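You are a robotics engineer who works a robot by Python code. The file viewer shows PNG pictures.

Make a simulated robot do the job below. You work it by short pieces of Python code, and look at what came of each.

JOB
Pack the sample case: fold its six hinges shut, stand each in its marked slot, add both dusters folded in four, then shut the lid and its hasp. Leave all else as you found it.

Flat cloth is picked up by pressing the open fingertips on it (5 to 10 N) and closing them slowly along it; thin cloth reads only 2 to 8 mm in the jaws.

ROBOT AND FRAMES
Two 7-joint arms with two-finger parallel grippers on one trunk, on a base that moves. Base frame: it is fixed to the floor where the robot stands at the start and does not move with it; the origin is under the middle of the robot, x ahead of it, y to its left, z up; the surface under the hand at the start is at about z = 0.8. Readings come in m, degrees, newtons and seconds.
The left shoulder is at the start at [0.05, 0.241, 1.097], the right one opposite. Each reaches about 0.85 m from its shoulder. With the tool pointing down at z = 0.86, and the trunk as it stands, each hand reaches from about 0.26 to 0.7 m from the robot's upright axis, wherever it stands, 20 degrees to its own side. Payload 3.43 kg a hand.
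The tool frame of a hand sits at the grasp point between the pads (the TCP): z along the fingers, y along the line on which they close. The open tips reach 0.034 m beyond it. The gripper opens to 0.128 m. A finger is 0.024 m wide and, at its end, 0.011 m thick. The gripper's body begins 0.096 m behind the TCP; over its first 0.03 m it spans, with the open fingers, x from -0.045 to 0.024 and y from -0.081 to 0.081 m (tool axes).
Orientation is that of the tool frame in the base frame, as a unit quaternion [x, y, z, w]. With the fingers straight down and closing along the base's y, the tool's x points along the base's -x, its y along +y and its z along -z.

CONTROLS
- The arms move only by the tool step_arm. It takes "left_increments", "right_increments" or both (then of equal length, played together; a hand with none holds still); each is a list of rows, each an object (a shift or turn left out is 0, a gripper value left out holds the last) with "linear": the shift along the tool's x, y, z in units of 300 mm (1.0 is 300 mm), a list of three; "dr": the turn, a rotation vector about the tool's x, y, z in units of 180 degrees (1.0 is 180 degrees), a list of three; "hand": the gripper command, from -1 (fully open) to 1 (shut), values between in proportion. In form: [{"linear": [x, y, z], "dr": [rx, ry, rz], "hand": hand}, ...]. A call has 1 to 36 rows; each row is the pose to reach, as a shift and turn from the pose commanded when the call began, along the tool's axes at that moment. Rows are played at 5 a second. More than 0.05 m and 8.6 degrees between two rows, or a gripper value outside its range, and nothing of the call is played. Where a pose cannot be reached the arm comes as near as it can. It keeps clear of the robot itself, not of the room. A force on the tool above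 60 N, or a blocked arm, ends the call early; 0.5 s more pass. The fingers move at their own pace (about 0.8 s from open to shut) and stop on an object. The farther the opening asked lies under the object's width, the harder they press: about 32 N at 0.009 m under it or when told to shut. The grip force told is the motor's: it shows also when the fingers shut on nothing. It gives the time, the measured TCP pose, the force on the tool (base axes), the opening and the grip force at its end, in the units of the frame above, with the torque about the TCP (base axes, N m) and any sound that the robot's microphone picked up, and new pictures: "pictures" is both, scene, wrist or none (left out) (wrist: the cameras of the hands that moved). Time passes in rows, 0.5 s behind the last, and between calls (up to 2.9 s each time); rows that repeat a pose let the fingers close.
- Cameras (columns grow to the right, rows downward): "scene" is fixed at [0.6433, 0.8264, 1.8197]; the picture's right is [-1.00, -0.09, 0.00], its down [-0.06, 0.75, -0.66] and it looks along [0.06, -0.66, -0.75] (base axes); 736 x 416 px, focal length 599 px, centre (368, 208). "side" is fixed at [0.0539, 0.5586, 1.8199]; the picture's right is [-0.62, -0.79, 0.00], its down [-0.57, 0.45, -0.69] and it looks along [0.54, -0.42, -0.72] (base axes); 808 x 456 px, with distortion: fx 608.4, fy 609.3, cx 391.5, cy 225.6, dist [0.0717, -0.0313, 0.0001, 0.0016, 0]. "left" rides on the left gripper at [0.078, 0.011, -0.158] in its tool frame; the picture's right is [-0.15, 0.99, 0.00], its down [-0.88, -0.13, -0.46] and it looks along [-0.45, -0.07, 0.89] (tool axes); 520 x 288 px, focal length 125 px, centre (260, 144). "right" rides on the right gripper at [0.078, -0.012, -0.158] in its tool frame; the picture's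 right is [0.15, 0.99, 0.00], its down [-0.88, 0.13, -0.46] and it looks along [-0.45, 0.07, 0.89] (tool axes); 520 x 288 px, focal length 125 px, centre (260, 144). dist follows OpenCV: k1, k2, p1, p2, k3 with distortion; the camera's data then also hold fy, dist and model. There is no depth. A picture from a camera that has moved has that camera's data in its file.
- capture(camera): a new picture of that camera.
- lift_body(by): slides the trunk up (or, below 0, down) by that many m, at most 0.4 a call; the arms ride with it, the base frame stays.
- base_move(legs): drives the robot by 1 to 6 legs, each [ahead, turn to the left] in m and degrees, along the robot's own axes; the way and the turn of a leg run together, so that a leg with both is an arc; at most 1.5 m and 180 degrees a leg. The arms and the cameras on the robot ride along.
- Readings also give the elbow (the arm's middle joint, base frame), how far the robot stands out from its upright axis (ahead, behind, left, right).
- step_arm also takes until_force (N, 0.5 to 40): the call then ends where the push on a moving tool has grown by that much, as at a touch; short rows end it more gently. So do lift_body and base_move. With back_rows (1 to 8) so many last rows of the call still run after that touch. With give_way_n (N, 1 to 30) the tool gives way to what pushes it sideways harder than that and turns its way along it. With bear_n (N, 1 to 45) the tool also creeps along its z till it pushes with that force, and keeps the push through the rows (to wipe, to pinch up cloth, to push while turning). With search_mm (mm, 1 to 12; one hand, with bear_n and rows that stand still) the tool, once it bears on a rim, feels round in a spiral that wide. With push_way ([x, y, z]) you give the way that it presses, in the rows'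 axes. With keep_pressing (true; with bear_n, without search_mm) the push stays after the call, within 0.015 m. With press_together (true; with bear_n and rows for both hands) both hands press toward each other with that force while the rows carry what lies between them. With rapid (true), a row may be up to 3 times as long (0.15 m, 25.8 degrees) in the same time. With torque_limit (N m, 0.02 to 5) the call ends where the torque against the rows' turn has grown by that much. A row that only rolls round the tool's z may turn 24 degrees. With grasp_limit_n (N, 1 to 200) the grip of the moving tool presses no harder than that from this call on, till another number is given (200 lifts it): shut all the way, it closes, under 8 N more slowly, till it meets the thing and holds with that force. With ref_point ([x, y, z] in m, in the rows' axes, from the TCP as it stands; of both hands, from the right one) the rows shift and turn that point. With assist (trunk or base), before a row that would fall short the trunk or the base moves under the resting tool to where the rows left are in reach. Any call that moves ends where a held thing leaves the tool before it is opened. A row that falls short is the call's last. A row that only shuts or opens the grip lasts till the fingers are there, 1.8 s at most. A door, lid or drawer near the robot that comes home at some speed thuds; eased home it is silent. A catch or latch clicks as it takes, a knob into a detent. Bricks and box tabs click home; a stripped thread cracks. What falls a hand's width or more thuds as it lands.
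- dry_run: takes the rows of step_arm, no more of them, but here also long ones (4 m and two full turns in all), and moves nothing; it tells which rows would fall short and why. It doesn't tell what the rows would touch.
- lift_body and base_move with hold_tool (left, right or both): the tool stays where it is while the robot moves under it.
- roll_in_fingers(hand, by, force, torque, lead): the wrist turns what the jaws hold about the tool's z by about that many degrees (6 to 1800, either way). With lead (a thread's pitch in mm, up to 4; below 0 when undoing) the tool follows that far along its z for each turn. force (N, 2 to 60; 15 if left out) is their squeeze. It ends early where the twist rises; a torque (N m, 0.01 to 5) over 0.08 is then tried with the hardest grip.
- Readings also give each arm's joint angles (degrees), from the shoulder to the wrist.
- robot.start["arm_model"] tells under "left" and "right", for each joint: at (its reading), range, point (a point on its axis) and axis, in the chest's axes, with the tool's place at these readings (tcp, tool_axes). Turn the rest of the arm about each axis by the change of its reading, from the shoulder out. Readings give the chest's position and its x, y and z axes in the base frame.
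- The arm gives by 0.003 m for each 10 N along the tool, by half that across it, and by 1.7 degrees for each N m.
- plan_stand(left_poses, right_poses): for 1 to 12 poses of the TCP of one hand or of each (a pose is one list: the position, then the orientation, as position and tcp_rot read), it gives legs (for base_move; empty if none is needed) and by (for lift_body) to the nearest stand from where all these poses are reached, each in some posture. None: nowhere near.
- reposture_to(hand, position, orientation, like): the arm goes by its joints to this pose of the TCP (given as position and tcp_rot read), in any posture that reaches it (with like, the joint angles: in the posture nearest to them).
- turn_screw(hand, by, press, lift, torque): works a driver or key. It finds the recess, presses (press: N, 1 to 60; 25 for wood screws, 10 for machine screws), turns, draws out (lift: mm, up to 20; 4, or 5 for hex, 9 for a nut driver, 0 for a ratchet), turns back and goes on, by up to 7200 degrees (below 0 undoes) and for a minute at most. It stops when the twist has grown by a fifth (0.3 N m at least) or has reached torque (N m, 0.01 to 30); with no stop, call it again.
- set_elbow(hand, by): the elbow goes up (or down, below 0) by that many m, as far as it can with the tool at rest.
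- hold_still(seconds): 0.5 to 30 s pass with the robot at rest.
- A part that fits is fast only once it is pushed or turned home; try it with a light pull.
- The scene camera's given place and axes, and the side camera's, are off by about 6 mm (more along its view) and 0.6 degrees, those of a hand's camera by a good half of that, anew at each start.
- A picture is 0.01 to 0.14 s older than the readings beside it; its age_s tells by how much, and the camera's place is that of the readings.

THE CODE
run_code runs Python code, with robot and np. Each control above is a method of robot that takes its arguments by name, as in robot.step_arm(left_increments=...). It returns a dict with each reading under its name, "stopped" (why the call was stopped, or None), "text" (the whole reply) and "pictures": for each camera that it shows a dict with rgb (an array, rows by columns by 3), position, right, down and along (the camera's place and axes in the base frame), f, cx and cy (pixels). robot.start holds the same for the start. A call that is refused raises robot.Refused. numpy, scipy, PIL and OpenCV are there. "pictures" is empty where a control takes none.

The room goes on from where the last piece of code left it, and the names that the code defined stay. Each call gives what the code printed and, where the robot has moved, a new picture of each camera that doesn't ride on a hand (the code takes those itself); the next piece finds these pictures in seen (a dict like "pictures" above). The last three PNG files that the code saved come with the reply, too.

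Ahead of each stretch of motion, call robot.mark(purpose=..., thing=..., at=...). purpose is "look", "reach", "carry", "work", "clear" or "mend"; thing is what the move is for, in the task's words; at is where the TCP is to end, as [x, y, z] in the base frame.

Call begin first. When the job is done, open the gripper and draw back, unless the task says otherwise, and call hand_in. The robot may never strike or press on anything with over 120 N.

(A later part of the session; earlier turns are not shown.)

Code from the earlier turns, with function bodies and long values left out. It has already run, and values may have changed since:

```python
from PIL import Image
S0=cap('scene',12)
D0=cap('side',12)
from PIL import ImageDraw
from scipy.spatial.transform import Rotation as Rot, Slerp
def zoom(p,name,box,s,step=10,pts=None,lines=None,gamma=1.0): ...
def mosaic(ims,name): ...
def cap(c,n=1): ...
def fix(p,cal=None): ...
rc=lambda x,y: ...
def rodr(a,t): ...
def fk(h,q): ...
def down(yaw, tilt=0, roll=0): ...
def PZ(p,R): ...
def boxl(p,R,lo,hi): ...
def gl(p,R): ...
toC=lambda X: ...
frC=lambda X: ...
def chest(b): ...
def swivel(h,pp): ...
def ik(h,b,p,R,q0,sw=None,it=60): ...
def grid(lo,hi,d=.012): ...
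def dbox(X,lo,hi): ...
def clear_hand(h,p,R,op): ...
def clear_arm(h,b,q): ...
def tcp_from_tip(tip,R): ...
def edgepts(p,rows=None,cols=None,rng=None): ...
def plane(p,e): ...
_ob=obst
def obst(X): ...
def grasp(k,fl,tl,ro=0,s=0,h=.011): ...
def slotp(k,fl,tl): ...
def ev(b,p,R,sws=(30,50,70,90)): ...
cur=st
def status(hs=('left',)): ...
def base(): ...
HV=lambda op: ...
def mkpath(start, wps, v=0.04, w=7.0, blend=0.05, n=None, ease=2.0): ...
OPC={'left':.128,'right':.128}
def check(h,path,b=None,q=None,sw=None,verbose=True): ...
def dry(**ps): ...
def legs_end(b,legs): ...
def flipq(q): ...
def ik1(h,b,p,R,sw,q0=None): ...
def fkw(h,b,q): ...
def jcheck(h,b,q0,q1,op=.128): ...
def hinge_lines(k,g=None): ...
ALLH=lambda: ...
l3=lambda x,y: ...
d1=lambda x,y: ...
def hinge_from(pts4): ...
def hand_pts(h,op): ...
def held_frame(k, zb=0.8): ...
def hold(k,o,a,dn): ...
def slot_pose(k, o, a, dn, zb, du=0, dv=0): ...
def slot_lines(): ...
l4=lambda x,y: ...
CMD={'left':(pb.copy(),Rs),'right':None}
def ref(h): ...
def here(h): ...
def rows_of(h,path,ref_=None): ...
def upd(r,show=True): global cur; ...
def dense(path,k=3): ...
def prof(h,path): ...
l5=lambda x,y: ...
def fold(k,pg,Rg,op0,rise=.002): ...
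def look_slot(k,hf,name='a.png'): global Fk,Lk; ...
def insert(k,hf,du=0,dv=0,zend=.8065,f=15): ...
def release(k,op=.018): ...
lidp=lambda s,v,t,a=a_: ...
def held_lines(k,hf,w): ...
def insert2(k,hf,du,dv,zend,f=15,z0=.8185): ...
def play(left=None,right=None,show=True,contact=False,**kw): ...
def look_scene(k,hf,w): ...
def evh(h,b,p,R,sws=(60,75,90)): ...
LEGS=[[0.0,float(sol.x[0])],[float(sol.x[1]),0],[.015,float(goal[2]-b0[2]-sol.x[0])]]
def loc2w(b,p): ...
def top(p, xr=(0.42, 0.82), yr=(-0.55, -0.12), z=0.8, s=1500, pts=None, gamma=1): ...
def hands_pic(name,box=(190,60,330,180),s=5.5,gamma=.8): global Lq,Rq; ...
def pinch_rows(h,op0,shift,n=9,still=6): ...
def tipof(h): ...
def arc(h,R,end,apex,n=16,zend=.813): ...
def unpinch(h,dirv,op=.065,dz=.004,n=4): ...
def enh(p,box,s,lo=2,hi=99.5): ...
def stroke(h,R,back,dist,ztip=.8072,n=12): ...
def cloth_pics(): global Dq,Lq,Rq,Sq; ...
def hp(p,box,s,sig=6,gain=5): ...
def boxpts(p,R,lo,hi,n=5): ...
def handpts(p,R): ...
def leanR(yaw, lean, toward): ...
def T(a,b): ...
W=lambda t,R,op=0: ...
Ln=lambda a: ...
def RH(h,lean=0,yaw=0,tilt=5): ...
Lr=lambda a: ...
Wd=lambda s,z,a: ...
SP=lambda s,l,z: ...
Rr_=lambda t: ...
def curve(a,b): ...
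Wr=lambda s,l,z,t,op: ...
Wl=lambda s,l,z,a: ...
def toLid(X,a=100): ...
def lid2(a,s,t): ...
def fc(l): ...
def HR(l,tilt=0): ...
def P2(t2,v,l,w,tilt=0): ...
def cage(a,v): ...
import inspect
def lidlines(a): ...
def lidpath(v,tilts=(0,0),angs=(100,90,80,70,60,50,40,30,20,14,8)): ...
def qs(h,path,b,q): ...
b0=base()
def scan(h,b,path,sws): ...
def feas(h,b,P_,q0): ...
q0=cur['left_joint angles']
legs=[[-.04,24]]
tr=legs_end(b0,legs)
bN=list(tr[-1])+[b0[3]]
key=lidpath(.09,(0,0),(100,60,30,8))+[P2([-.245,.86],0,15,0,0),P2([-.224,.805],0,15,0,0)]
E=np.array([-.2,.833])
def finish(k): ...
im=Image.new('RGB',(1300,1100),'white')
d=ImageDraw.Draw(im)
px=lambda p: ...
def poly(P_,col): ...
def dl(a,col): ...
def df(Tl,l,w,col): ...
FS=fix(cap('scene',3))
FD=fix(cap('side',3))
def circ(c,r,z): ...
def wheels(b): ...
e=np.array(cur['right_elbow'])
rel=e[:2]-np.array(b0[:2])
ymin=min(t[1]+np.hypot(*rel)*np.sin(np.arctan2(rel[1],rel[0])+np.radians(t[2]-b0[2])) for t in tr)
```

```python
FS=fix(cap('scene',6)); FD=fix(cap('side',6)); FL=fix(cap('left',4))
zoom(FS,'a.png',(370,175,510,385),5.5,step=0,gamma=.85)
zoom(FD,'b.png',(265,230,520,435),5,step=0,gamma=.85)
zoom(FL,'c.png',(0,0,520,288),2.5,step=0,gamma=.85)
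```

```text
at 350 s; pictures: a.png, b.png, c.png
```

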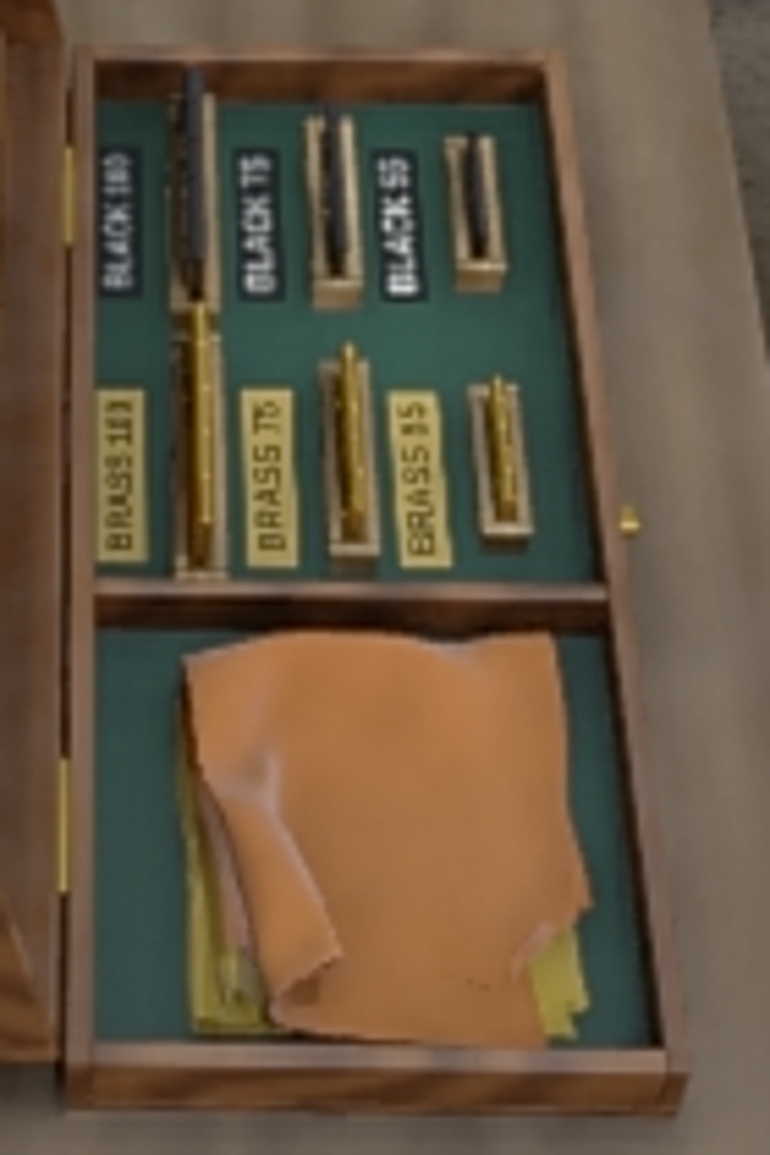

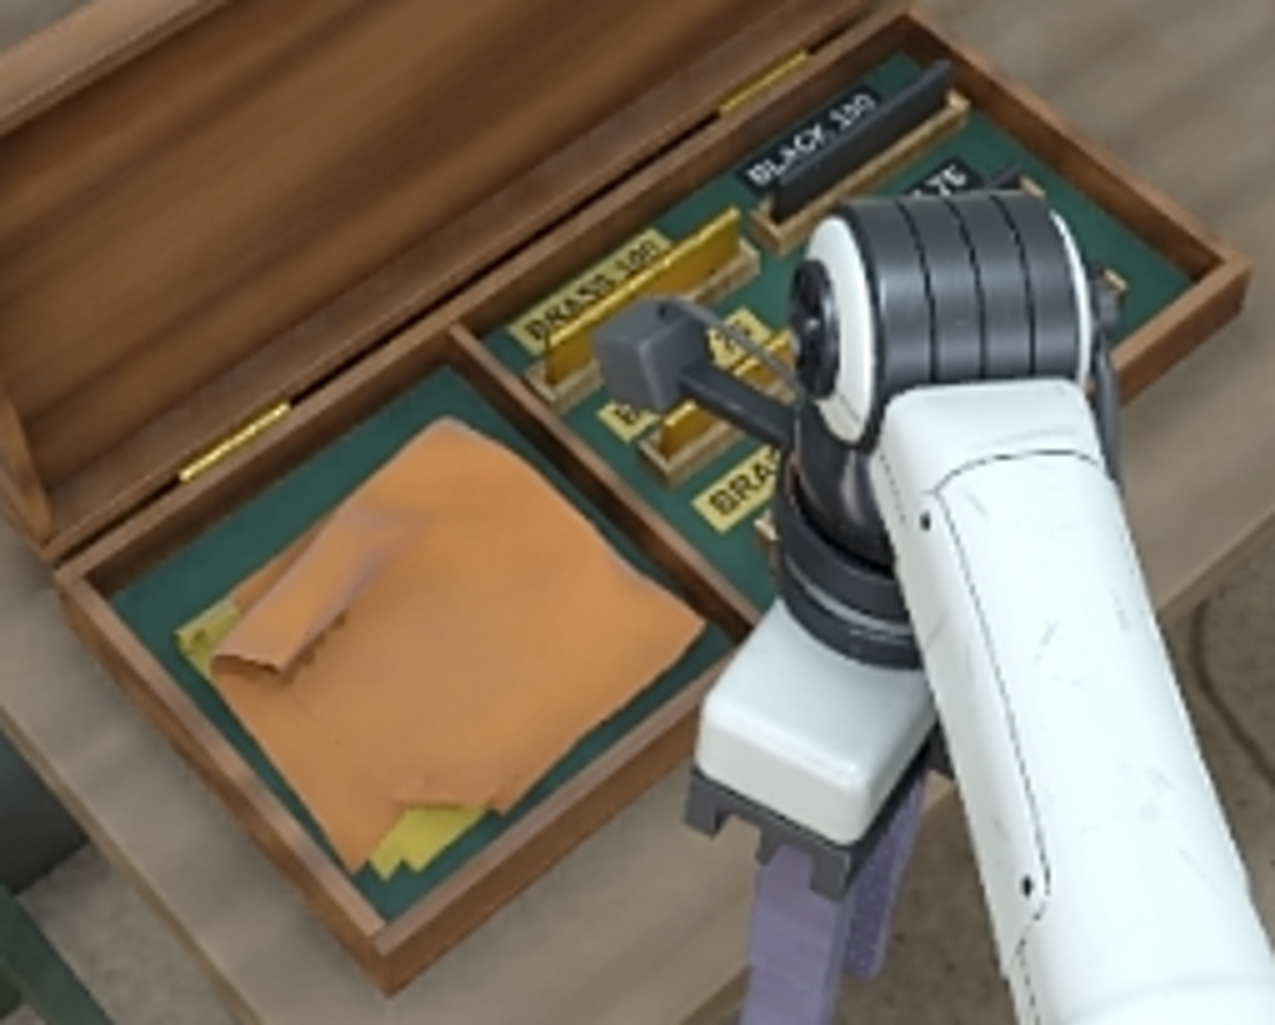

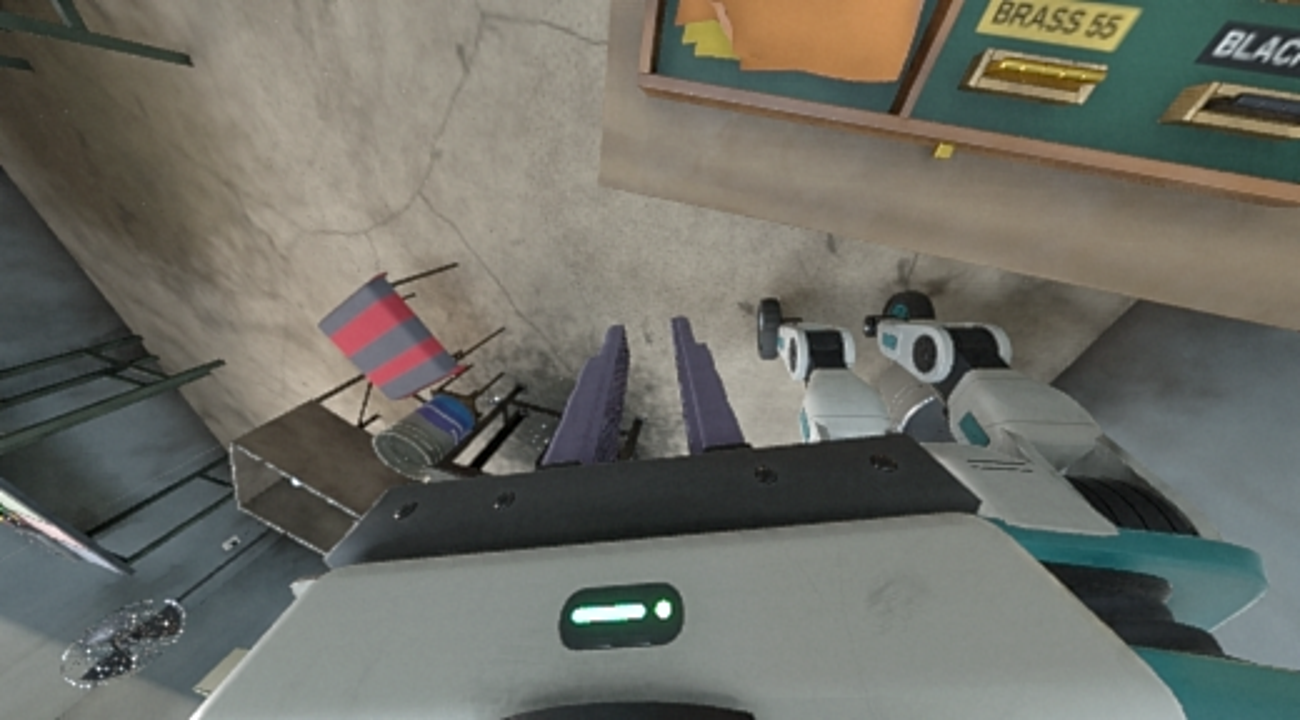

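```python
VL=.09
Tl,l,w=cage(100,VL); f,c=fc(l); G0=Tl+c*w/2
pre=P2(G0-f*.055,VL,l,.056)
via=P2([-.09,1.095],VL+.01,l,.056); via=(via[0],Rot.from_euler('z',22,degrees=True)*via[1],.056)
pth=mkpath(here('left'),[via,pre],v=.04,w=7.5,blend=.08)
qe=check('left',pth); prof('left',pth); dry(left=pth)
print(toC(pre[0]),G0,G0-f*.055)
```

```text
left n 18 hand 0.027 lid @17 | arm 0.218 hasp @17 | joint 9 j6 @6 | err 0.0001 q [  95.   14.  -74.   37. -103.   90.  -86.] sw 105
157c 155c 155c 157c 161c 168c 178c 189c 170l 150l 132l 113l 91l 67l 47l 41l 29l 27l
dry: every row is in reach
[0.03818665 0.09       1.09207254] [0.0597177  1.00571622] [0.046412   1.05908249]
at 350 s; pictures: scene, side
```

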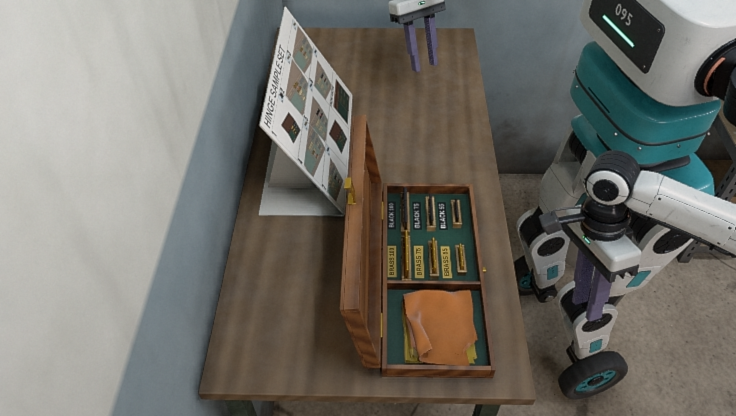

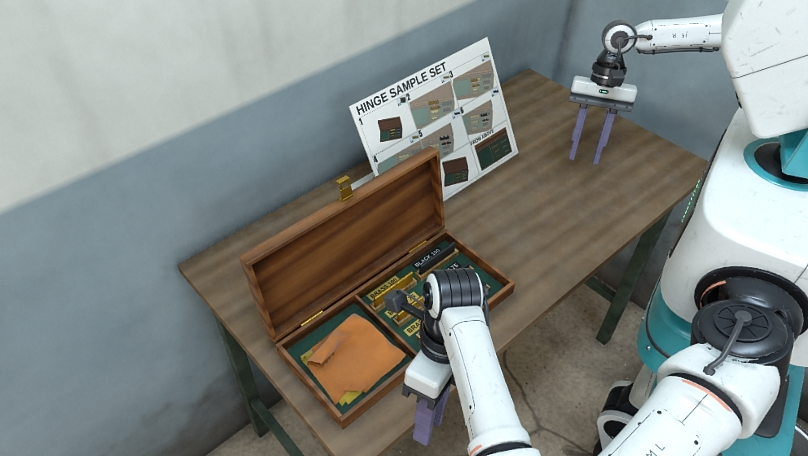

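```python
robot.mark(purpose='reach',thing='lid of the sample case',at=[float(x) for x in pre[0]])
r=play(left=pth); status()
FL=fix(cap('left',4)); FS=fix(cap('scene',3))
def casel(): return [[frC(x) for x in([0,-.224,.833],[-.2,-.224,.833],[-.2,.224,.833],[0,.224,.833])]]
zoom(FL,'a.png',(130,0,390,200),5,step=0,gamma=.85,lines=lidlines(100)+casel())
```

```text
left [0.7229, 0.2164, 1.0926] F [0.6, -1.4, 0.4] T [-0.02, 0.0, -0.15] op 0.0566 grip 0.0 q [94.5, 13.9, -72.8, 35.1, -103.1, 90.3, -86.9] sw 106
t 353.6 base [0.1512, -0.2087, 20.6] chest [0.1483, -0.2097, 1.223]
at 354 s; pictures: scene, side, a.png
```

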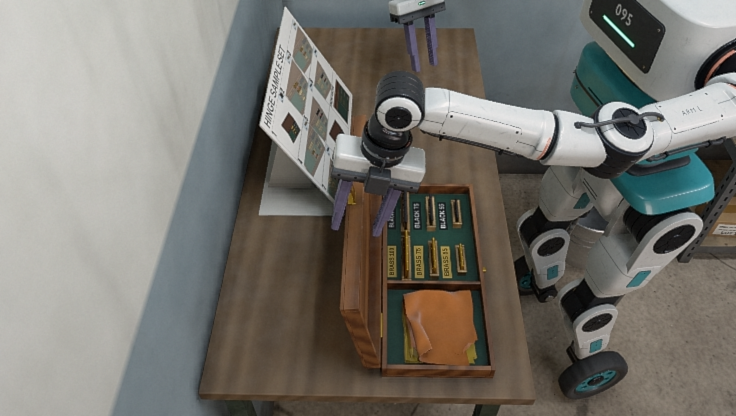

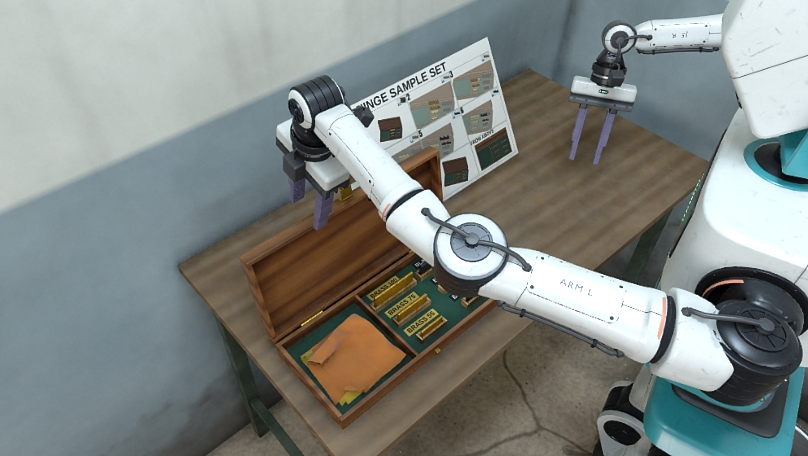

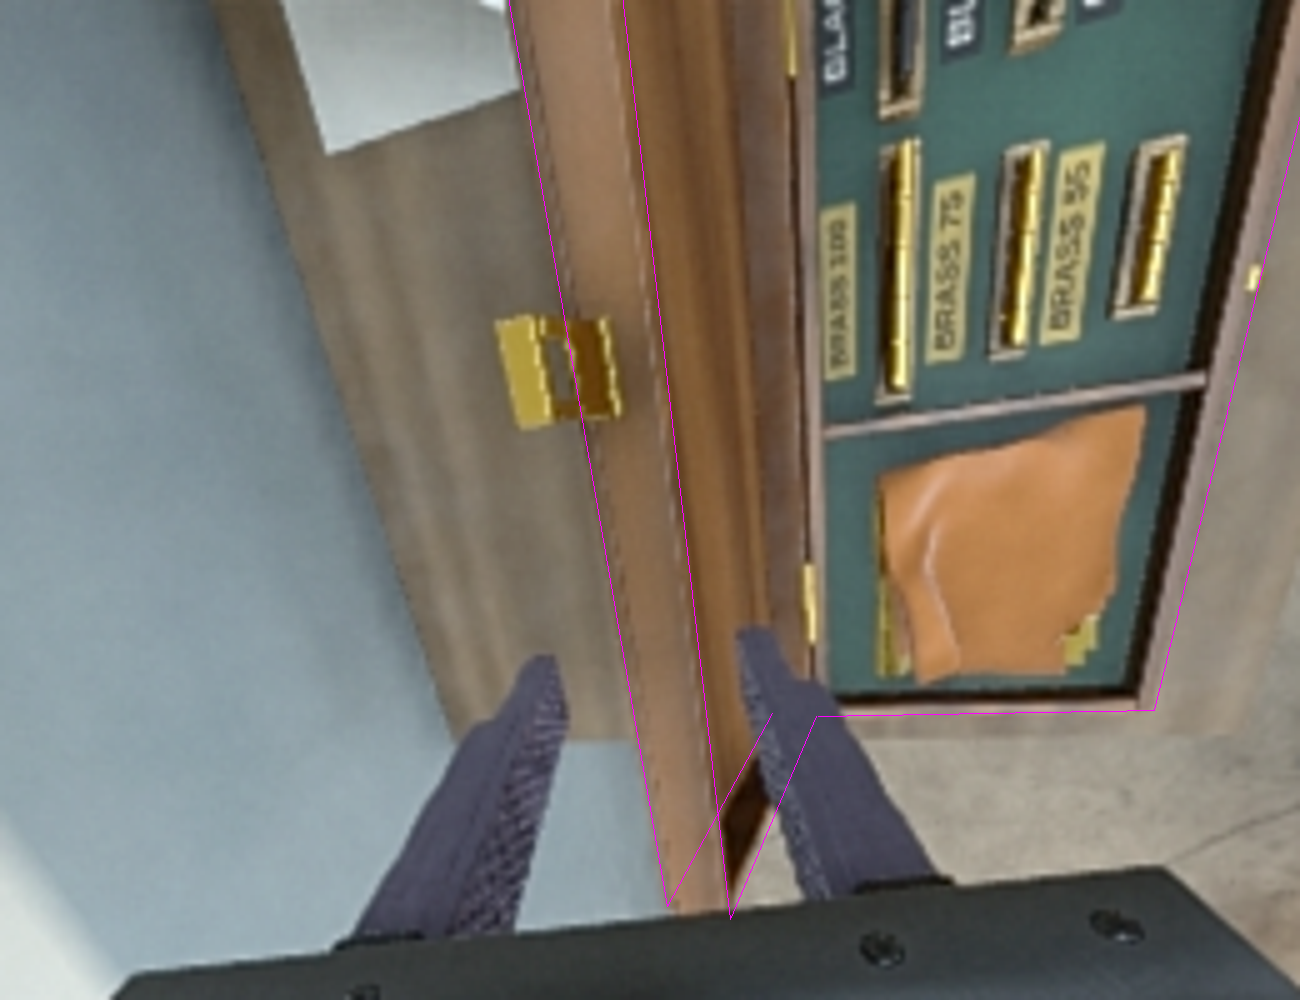

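```python
def CP(a,dw=0):
    Tl,l,w=cage(a,VL); f,c=fc(l); return P2(Tl+c*w/2,VL,l,w+dw)
k0=CP(100); wp=[(k0[0],k0[1],.044)]+[CP(a,.001) for a in(96,92,88,84,80,76)]
pth=mkpath(here('left'),wp,v=.008,w=3,blend=.008,ease=1.5)
LIDA=100; print(len(pth)); prof('left',pth); dry(left=pth)
robot.mark(purpose='work',thing='lid of the sample case',at=[float(x) for x in pth[-1][0]])
r=play(left=pth,until_force=10); status()
FL=fix(cap('left',4)); FS=fix(cap('scene',3))
zoom(FL,'a.png',(130,0,390,200),5,step=0,gamma=.85,lines=lidlines(76)+casel())
zoom(FS,'b.png',(300,100,520,400),3.5,step=0,gamma=.85,lines=lidlines(76)+casel())
```

```text
19
19l 13l 9l 5l 5l 4l 5l 0l -2l -3l -3l -2l -1l 0l 1l 9l 16l 24l 27l
dry: every row is in reach
left [0.6522, 0.2118, 1.0431] F [0.7, -0.9, 2.4] T [0.04, 0.22, -0.01] op 0.0413 grip 0.0 q [83.7, 38.0, -72.4, 80.3, -105.6, 83.7, -66.7] sw 104
t 359.7 base [0.1512, -0.2087, 20.6] chest [0.1484, -0.2097, 1.223]
at 360 s; pictures: scene, side, a.png, b.png
```

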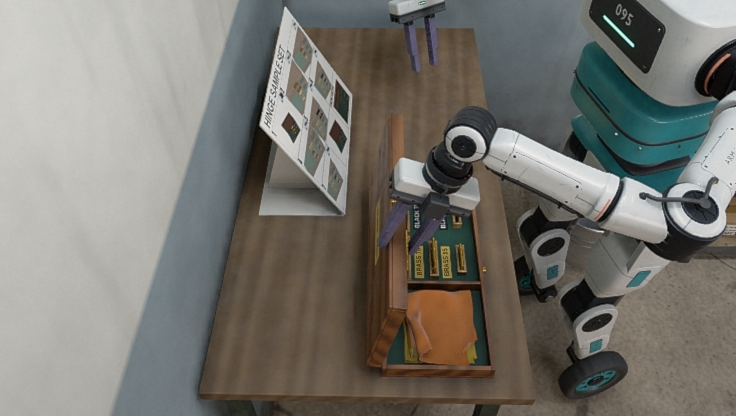

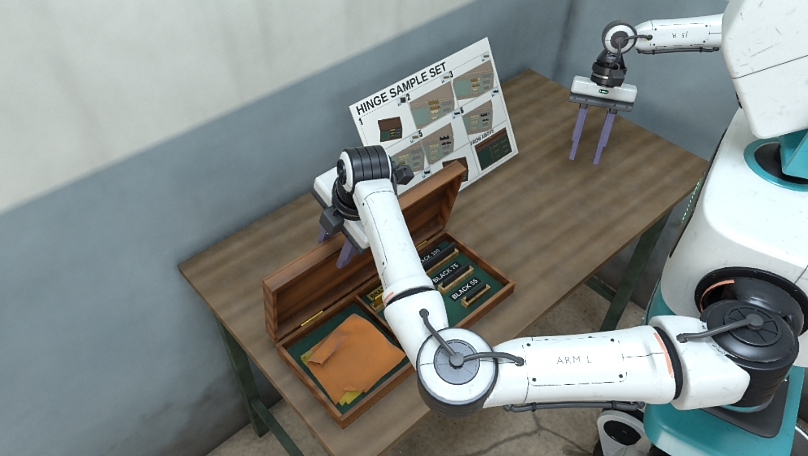

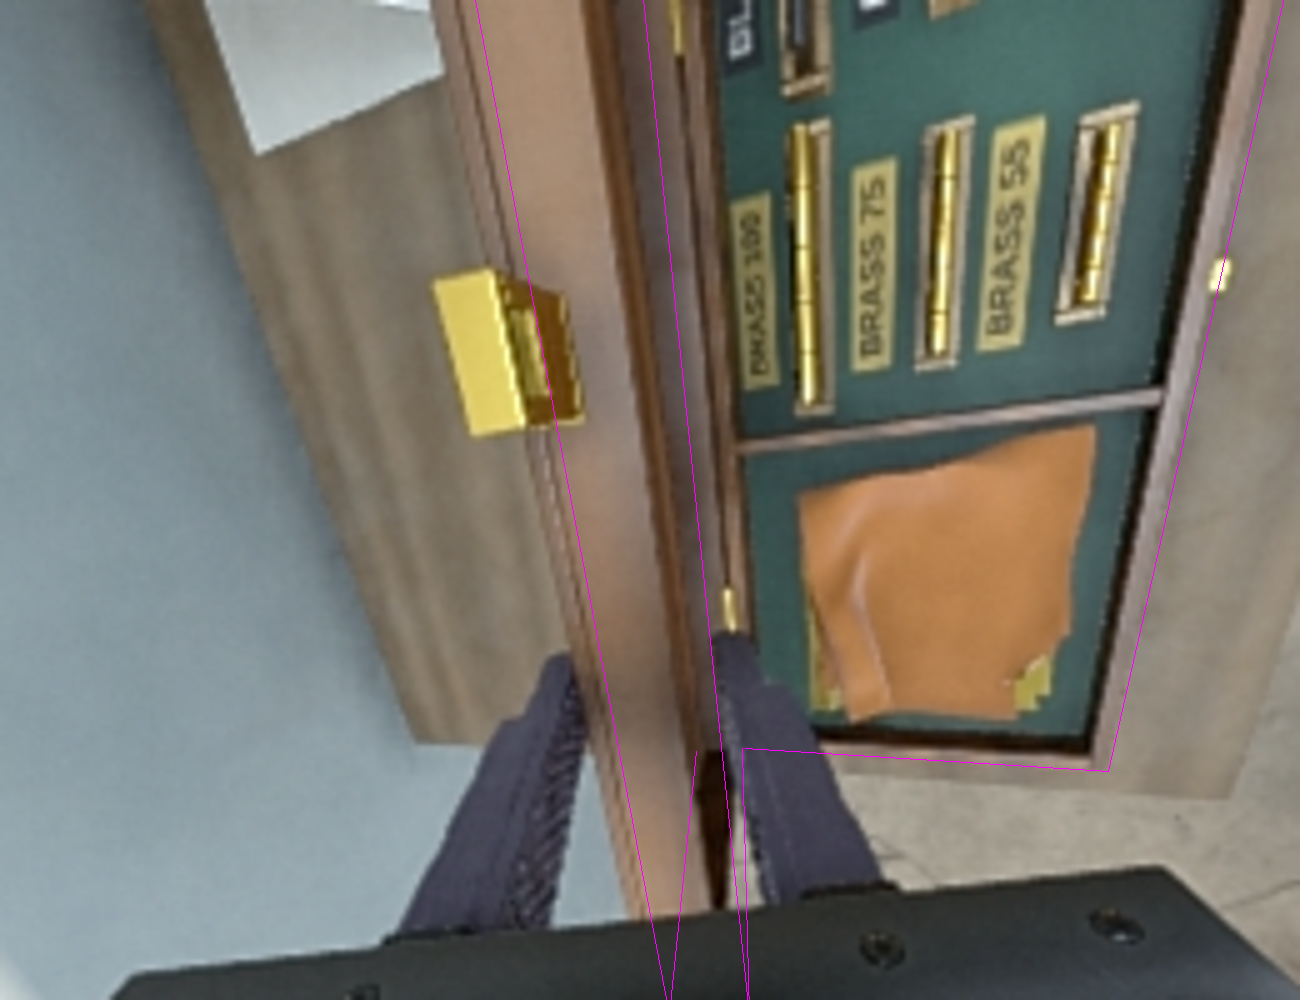

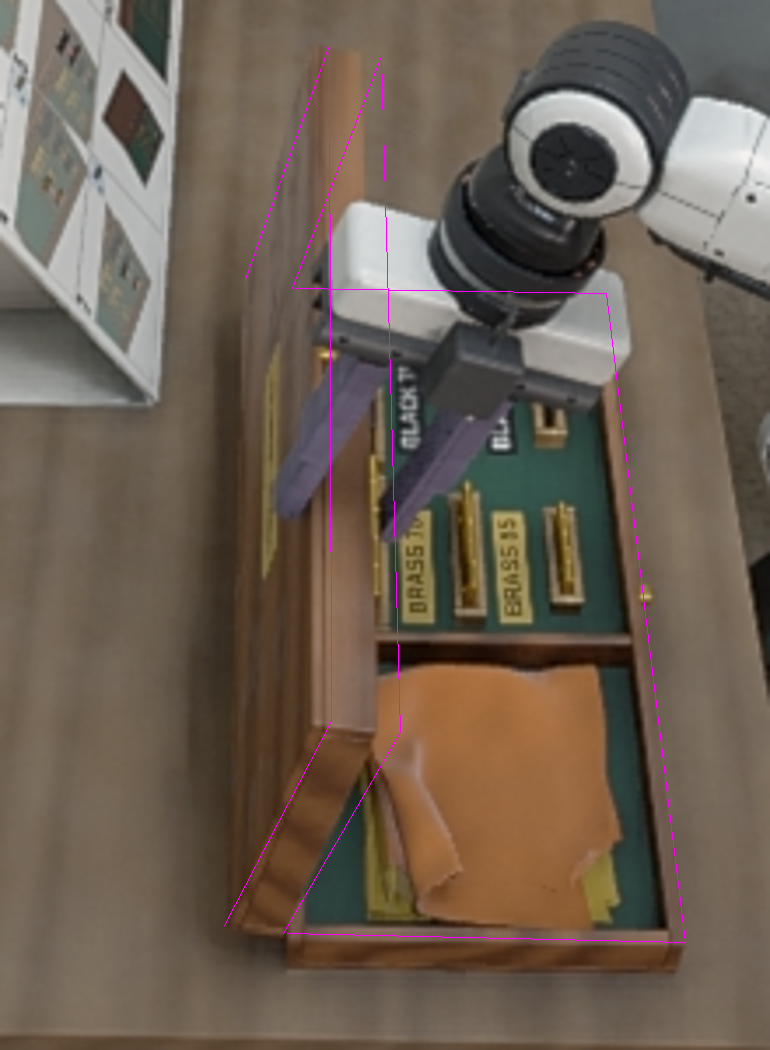

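```python
wp=[CP(a,.001) for a in range(72,19,-4)]
pth=mkpath(here('left'),wp,v=.016,w=3,blend=.008,ease=2)
print(len(pth)); d_=robot.dry_run(left_increments=rows_of('left',pth))['text']; print(d_)
assert 'every row' in d_
robot.mark(purpose='work',thing='lid of the sample case',at=[float(x) for x in pth[-1][0]])
r=play(left=pth); status()
FL=fix(cap('left',4)); FS=fix(cap('scene',3))
zoom(FL,'a.png',(130,0,390,200),5,step=0,gamma=.85,lines=lidlines(20)+casel())
zoom(FS,'b.png',(340,120,580,400),3.8,step=0,gamma=.85,lines=lidlines(20)+casel())
```

```text
14
every row is in reach
left [0.5057, 0.2024, 0.9307] F [0.9, -2.4, 1.6] T [0.29, 0.59, 0.19] op 0.0519 grip 1.0 q [54.2, 73.5, -75.9, 127.0, -143.1, 48.6, -37.8] sw 89
t 363.0 base [0.1512, -0.2087, 20.6] chest [0.1483, -0.2095, 1.223]
at 363 s; pictures: scene, side, a.png, b.png
```

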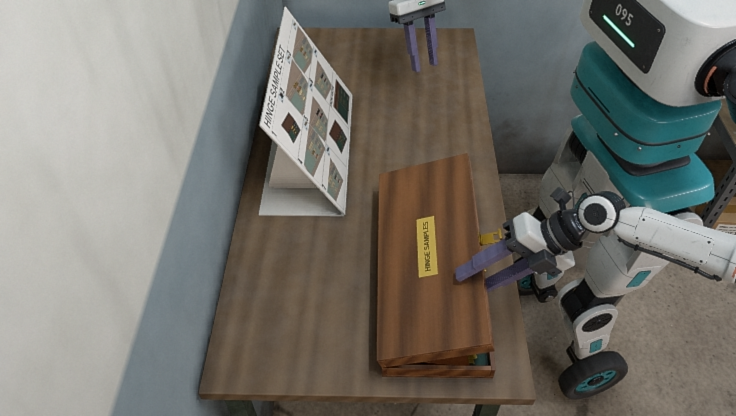

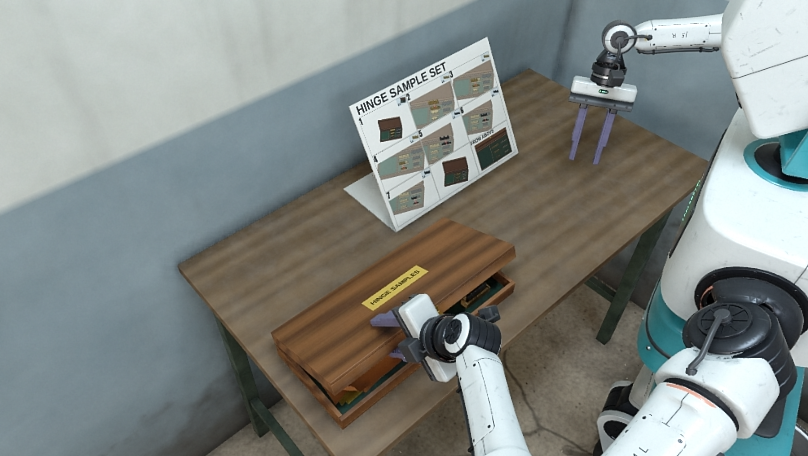

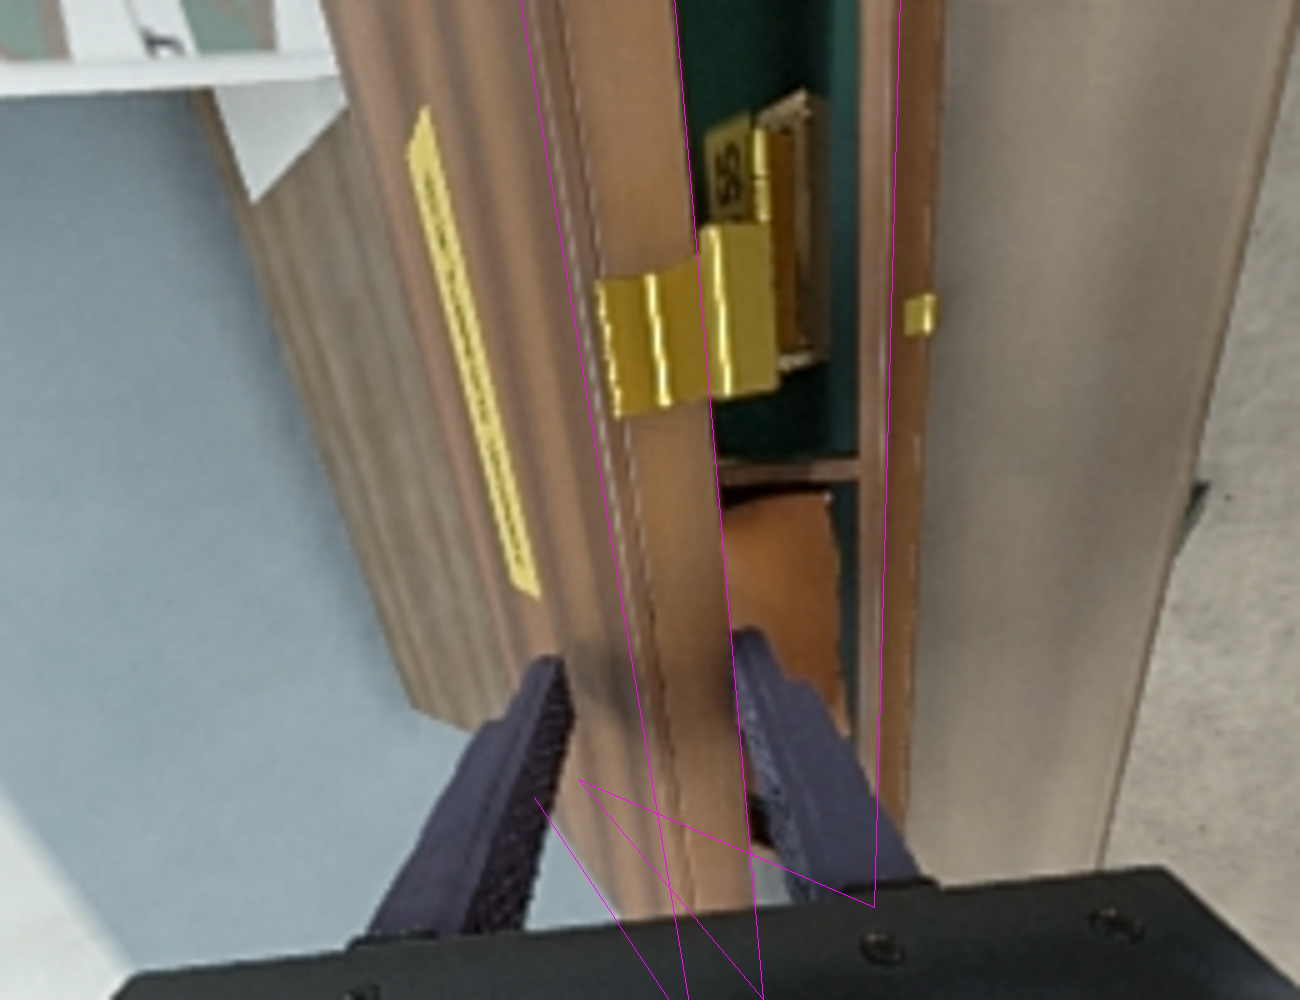

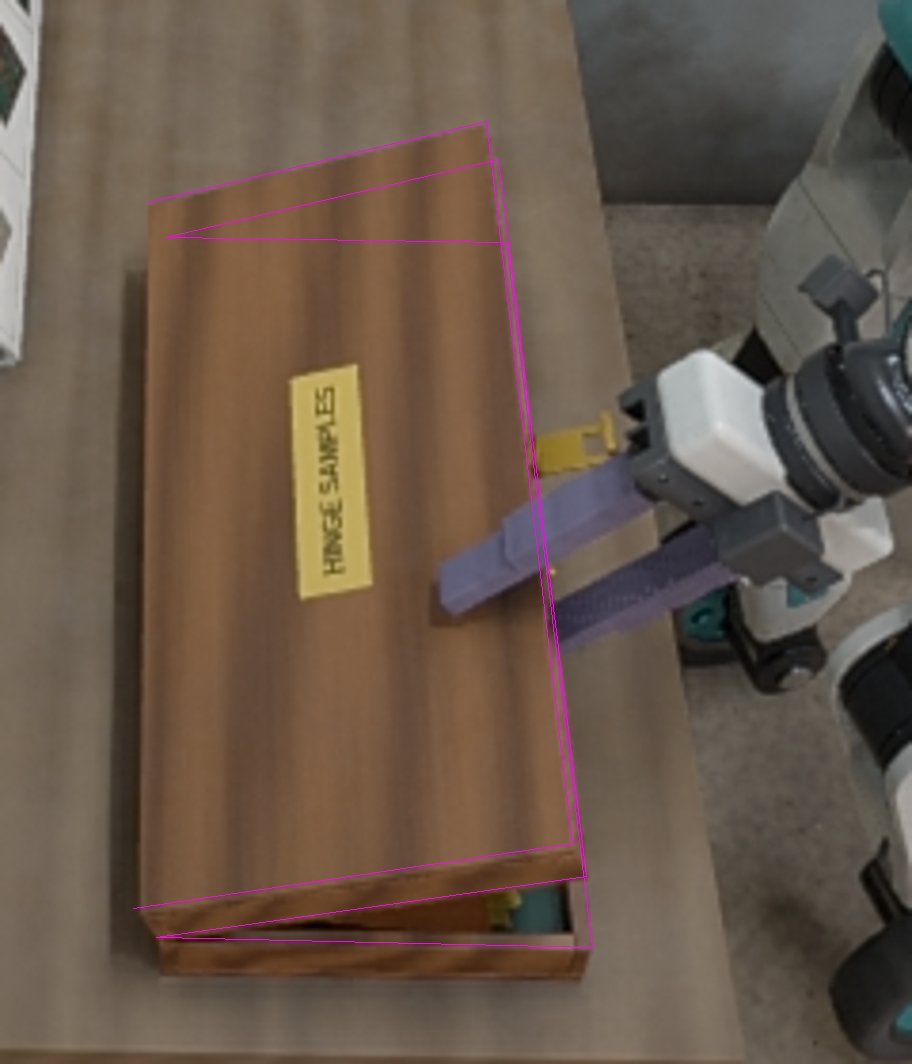

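```python
f,c=fc(45)
def FP(k,w=.06): return P2(finish(k)+c*w/2,VL,45,w)
p1=mkpath(here('left'),[CP(16,.002),CP(12,.002),CP(9,.001),FP(.024),FP(.012)],v=.005,w=3,blend=.004,ease=1)
p2=mkpath(p1[-1],[FP(-.005)],v=.0022,ease=.5)
pth=p1+p2
print(len(pth)); d_=robot.dry_run(left_increments=rows_of('left',pth))['text']; print(d_)
assert 'every row' in d_
robot.mark(purpose='work',thing='lid of the sample case',at=[float(x) for x in pth[-1][0]])
r=play(left=pth,until_force=9); status(); print(r['text'][-300:])
FL=fix(cap('left',4)); FS=fix(cap('scene',3))
zoom(FL,'a.png',(130,0,390,200),5,step=0,gamma=.85,lines=lidlines(0)+casel())
zoom(FS,'b.png',(340,150,580,400),4.2,step=0,gamma=.85,lines=lidlines(0)+casel())
```

```text
18
every row is in reach
['heard: thud']
left [0.4789, 0.2007, 0.8768] F [2.1, -1.0, 2.3] T [0.09, 0.4, 0.01] op 0.0605 grip 0.0 q [42.6, 75.0, -77.7, 126.1, -162.6, 40.7, -26.4] sw 83
t 366.9 base [0.1512, -0.2087, 20.6] chest [0.1483, -0.2097, 1.223]
rn about the tool's z of: [140.0, -290.0]
trunk travel left (down, up): [-0.394, 0.007]
robot x, y, heading: [0.1512, -0.2087, 20.6]
stands out: [0.51, 0.28, 0.6, 0.6]
chest position: [0.1483, -0.2097, 1.223]
chest axes: [[0.9357, 0.3527, 0.0001], [-0.3527, 0.9357, 0.0], [0.0, 0.0, 1.0]]
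heard: thud
at 367 s; pictures: scene, side, a.png, b.png
```

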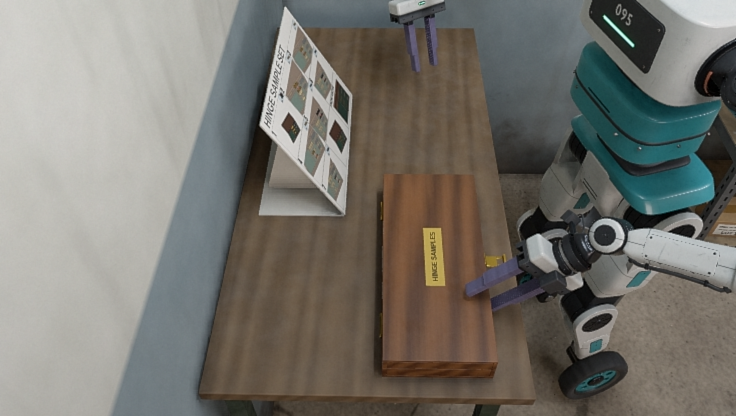

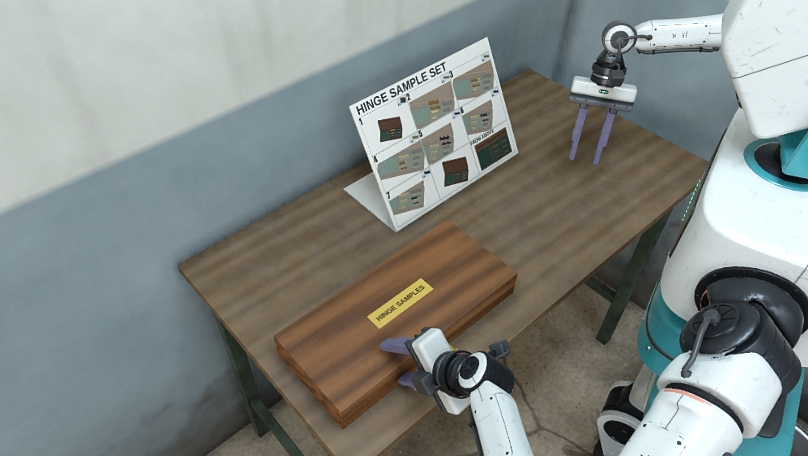

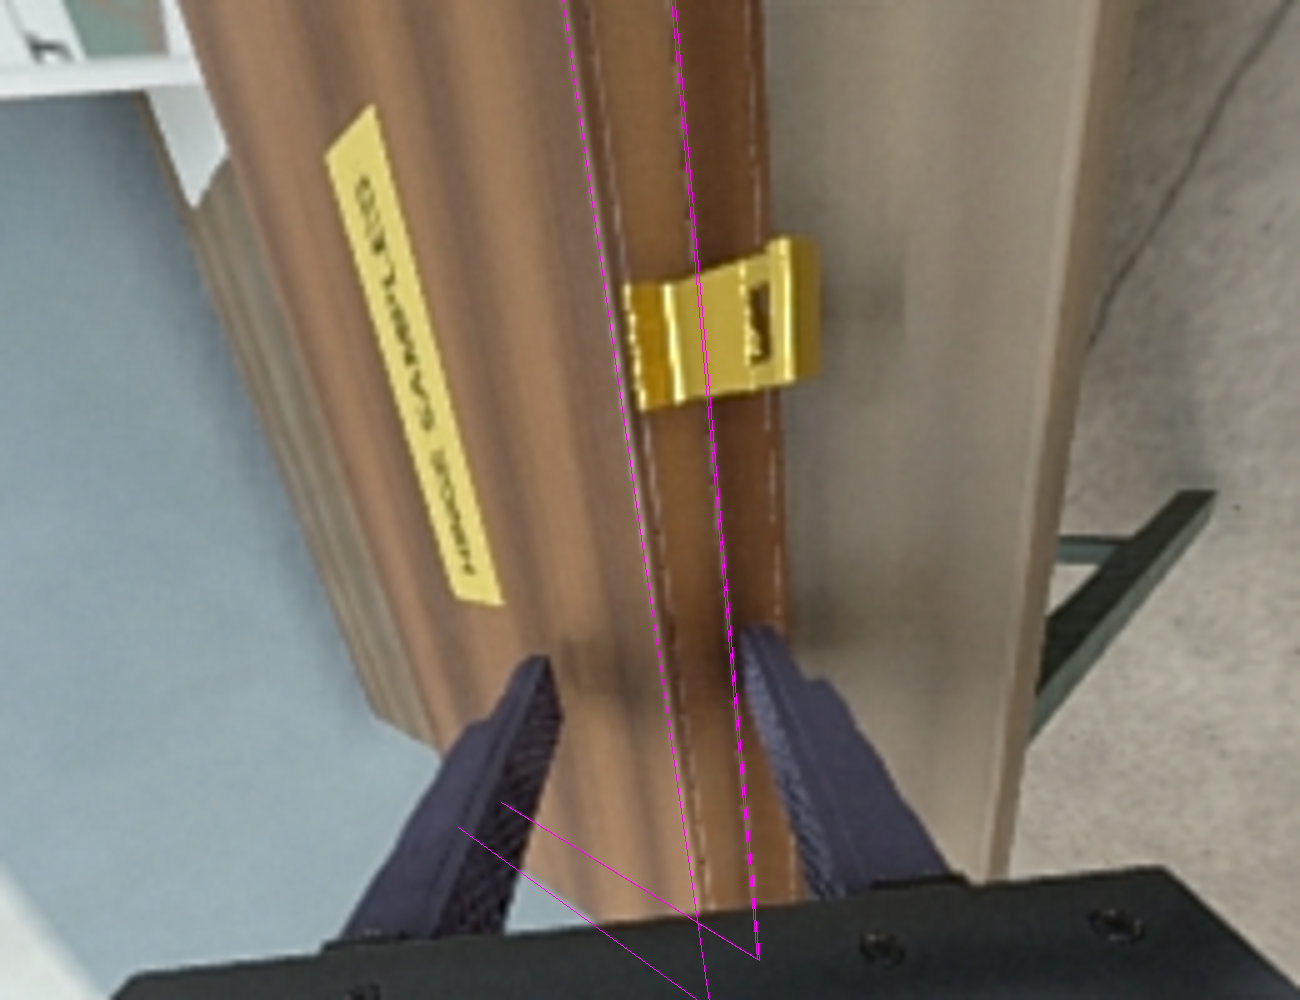

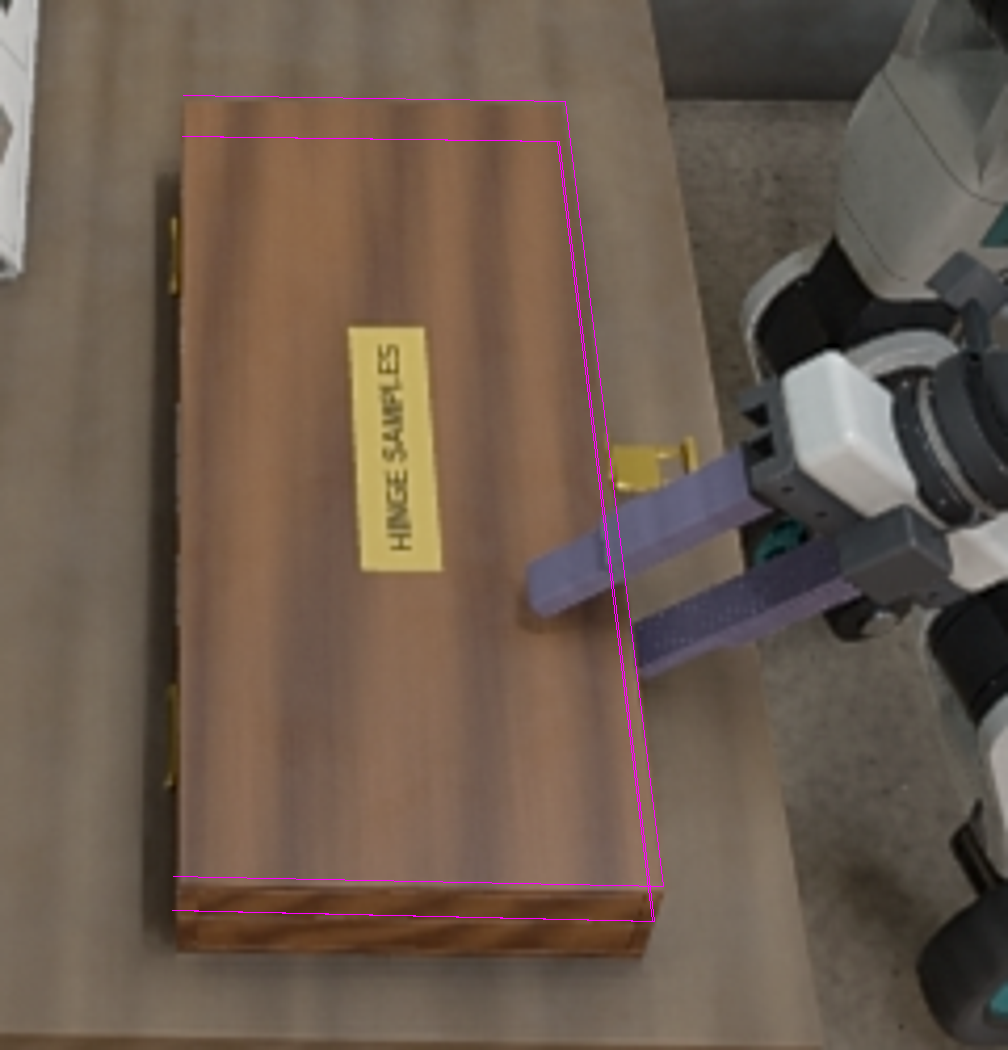

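```python
LIDA=0
def hasp2(th,r,n):
    # th: angle from hanging (0) to level (90); r along the plate, n outward
    t=np.radians(th); return np.array([-.202,.8485])+r*np.array([-np.sin(t),-np.cos(t)])+n*np.array([-np.cos(t),np.sin(t)])
def haspl(th):
    pr=[hasp2(th,*x) for x in[(0,0),(.039,0),(.039,.011)]]
    L=[[frC([p[0],v,p[1]]) for p in pr] for v in(-.012,.012)]
    return L+[[frC([p[0],v,p[1]]) for v in(-.012,.012)] for p in pr]
FL=fix(cap('left',6)); FS=fix(cap('scene',6)); FR=fix(cap('right',4))
mosaic([zoom(FL,None,(240,35,310,95),10,step=0),zoom(FL,None,(240,35,310,95),10,step=0,lines=haspl(90))],'a.png')
mosaic([zoom(FS,None,(472,242,522,282),14,step=0),zoom(FS,None,(472,242,522,282),14,step=0,lines=haspl(90))],'b.png')
```

```text
at 367 s; pictures: a.png, b.png
```

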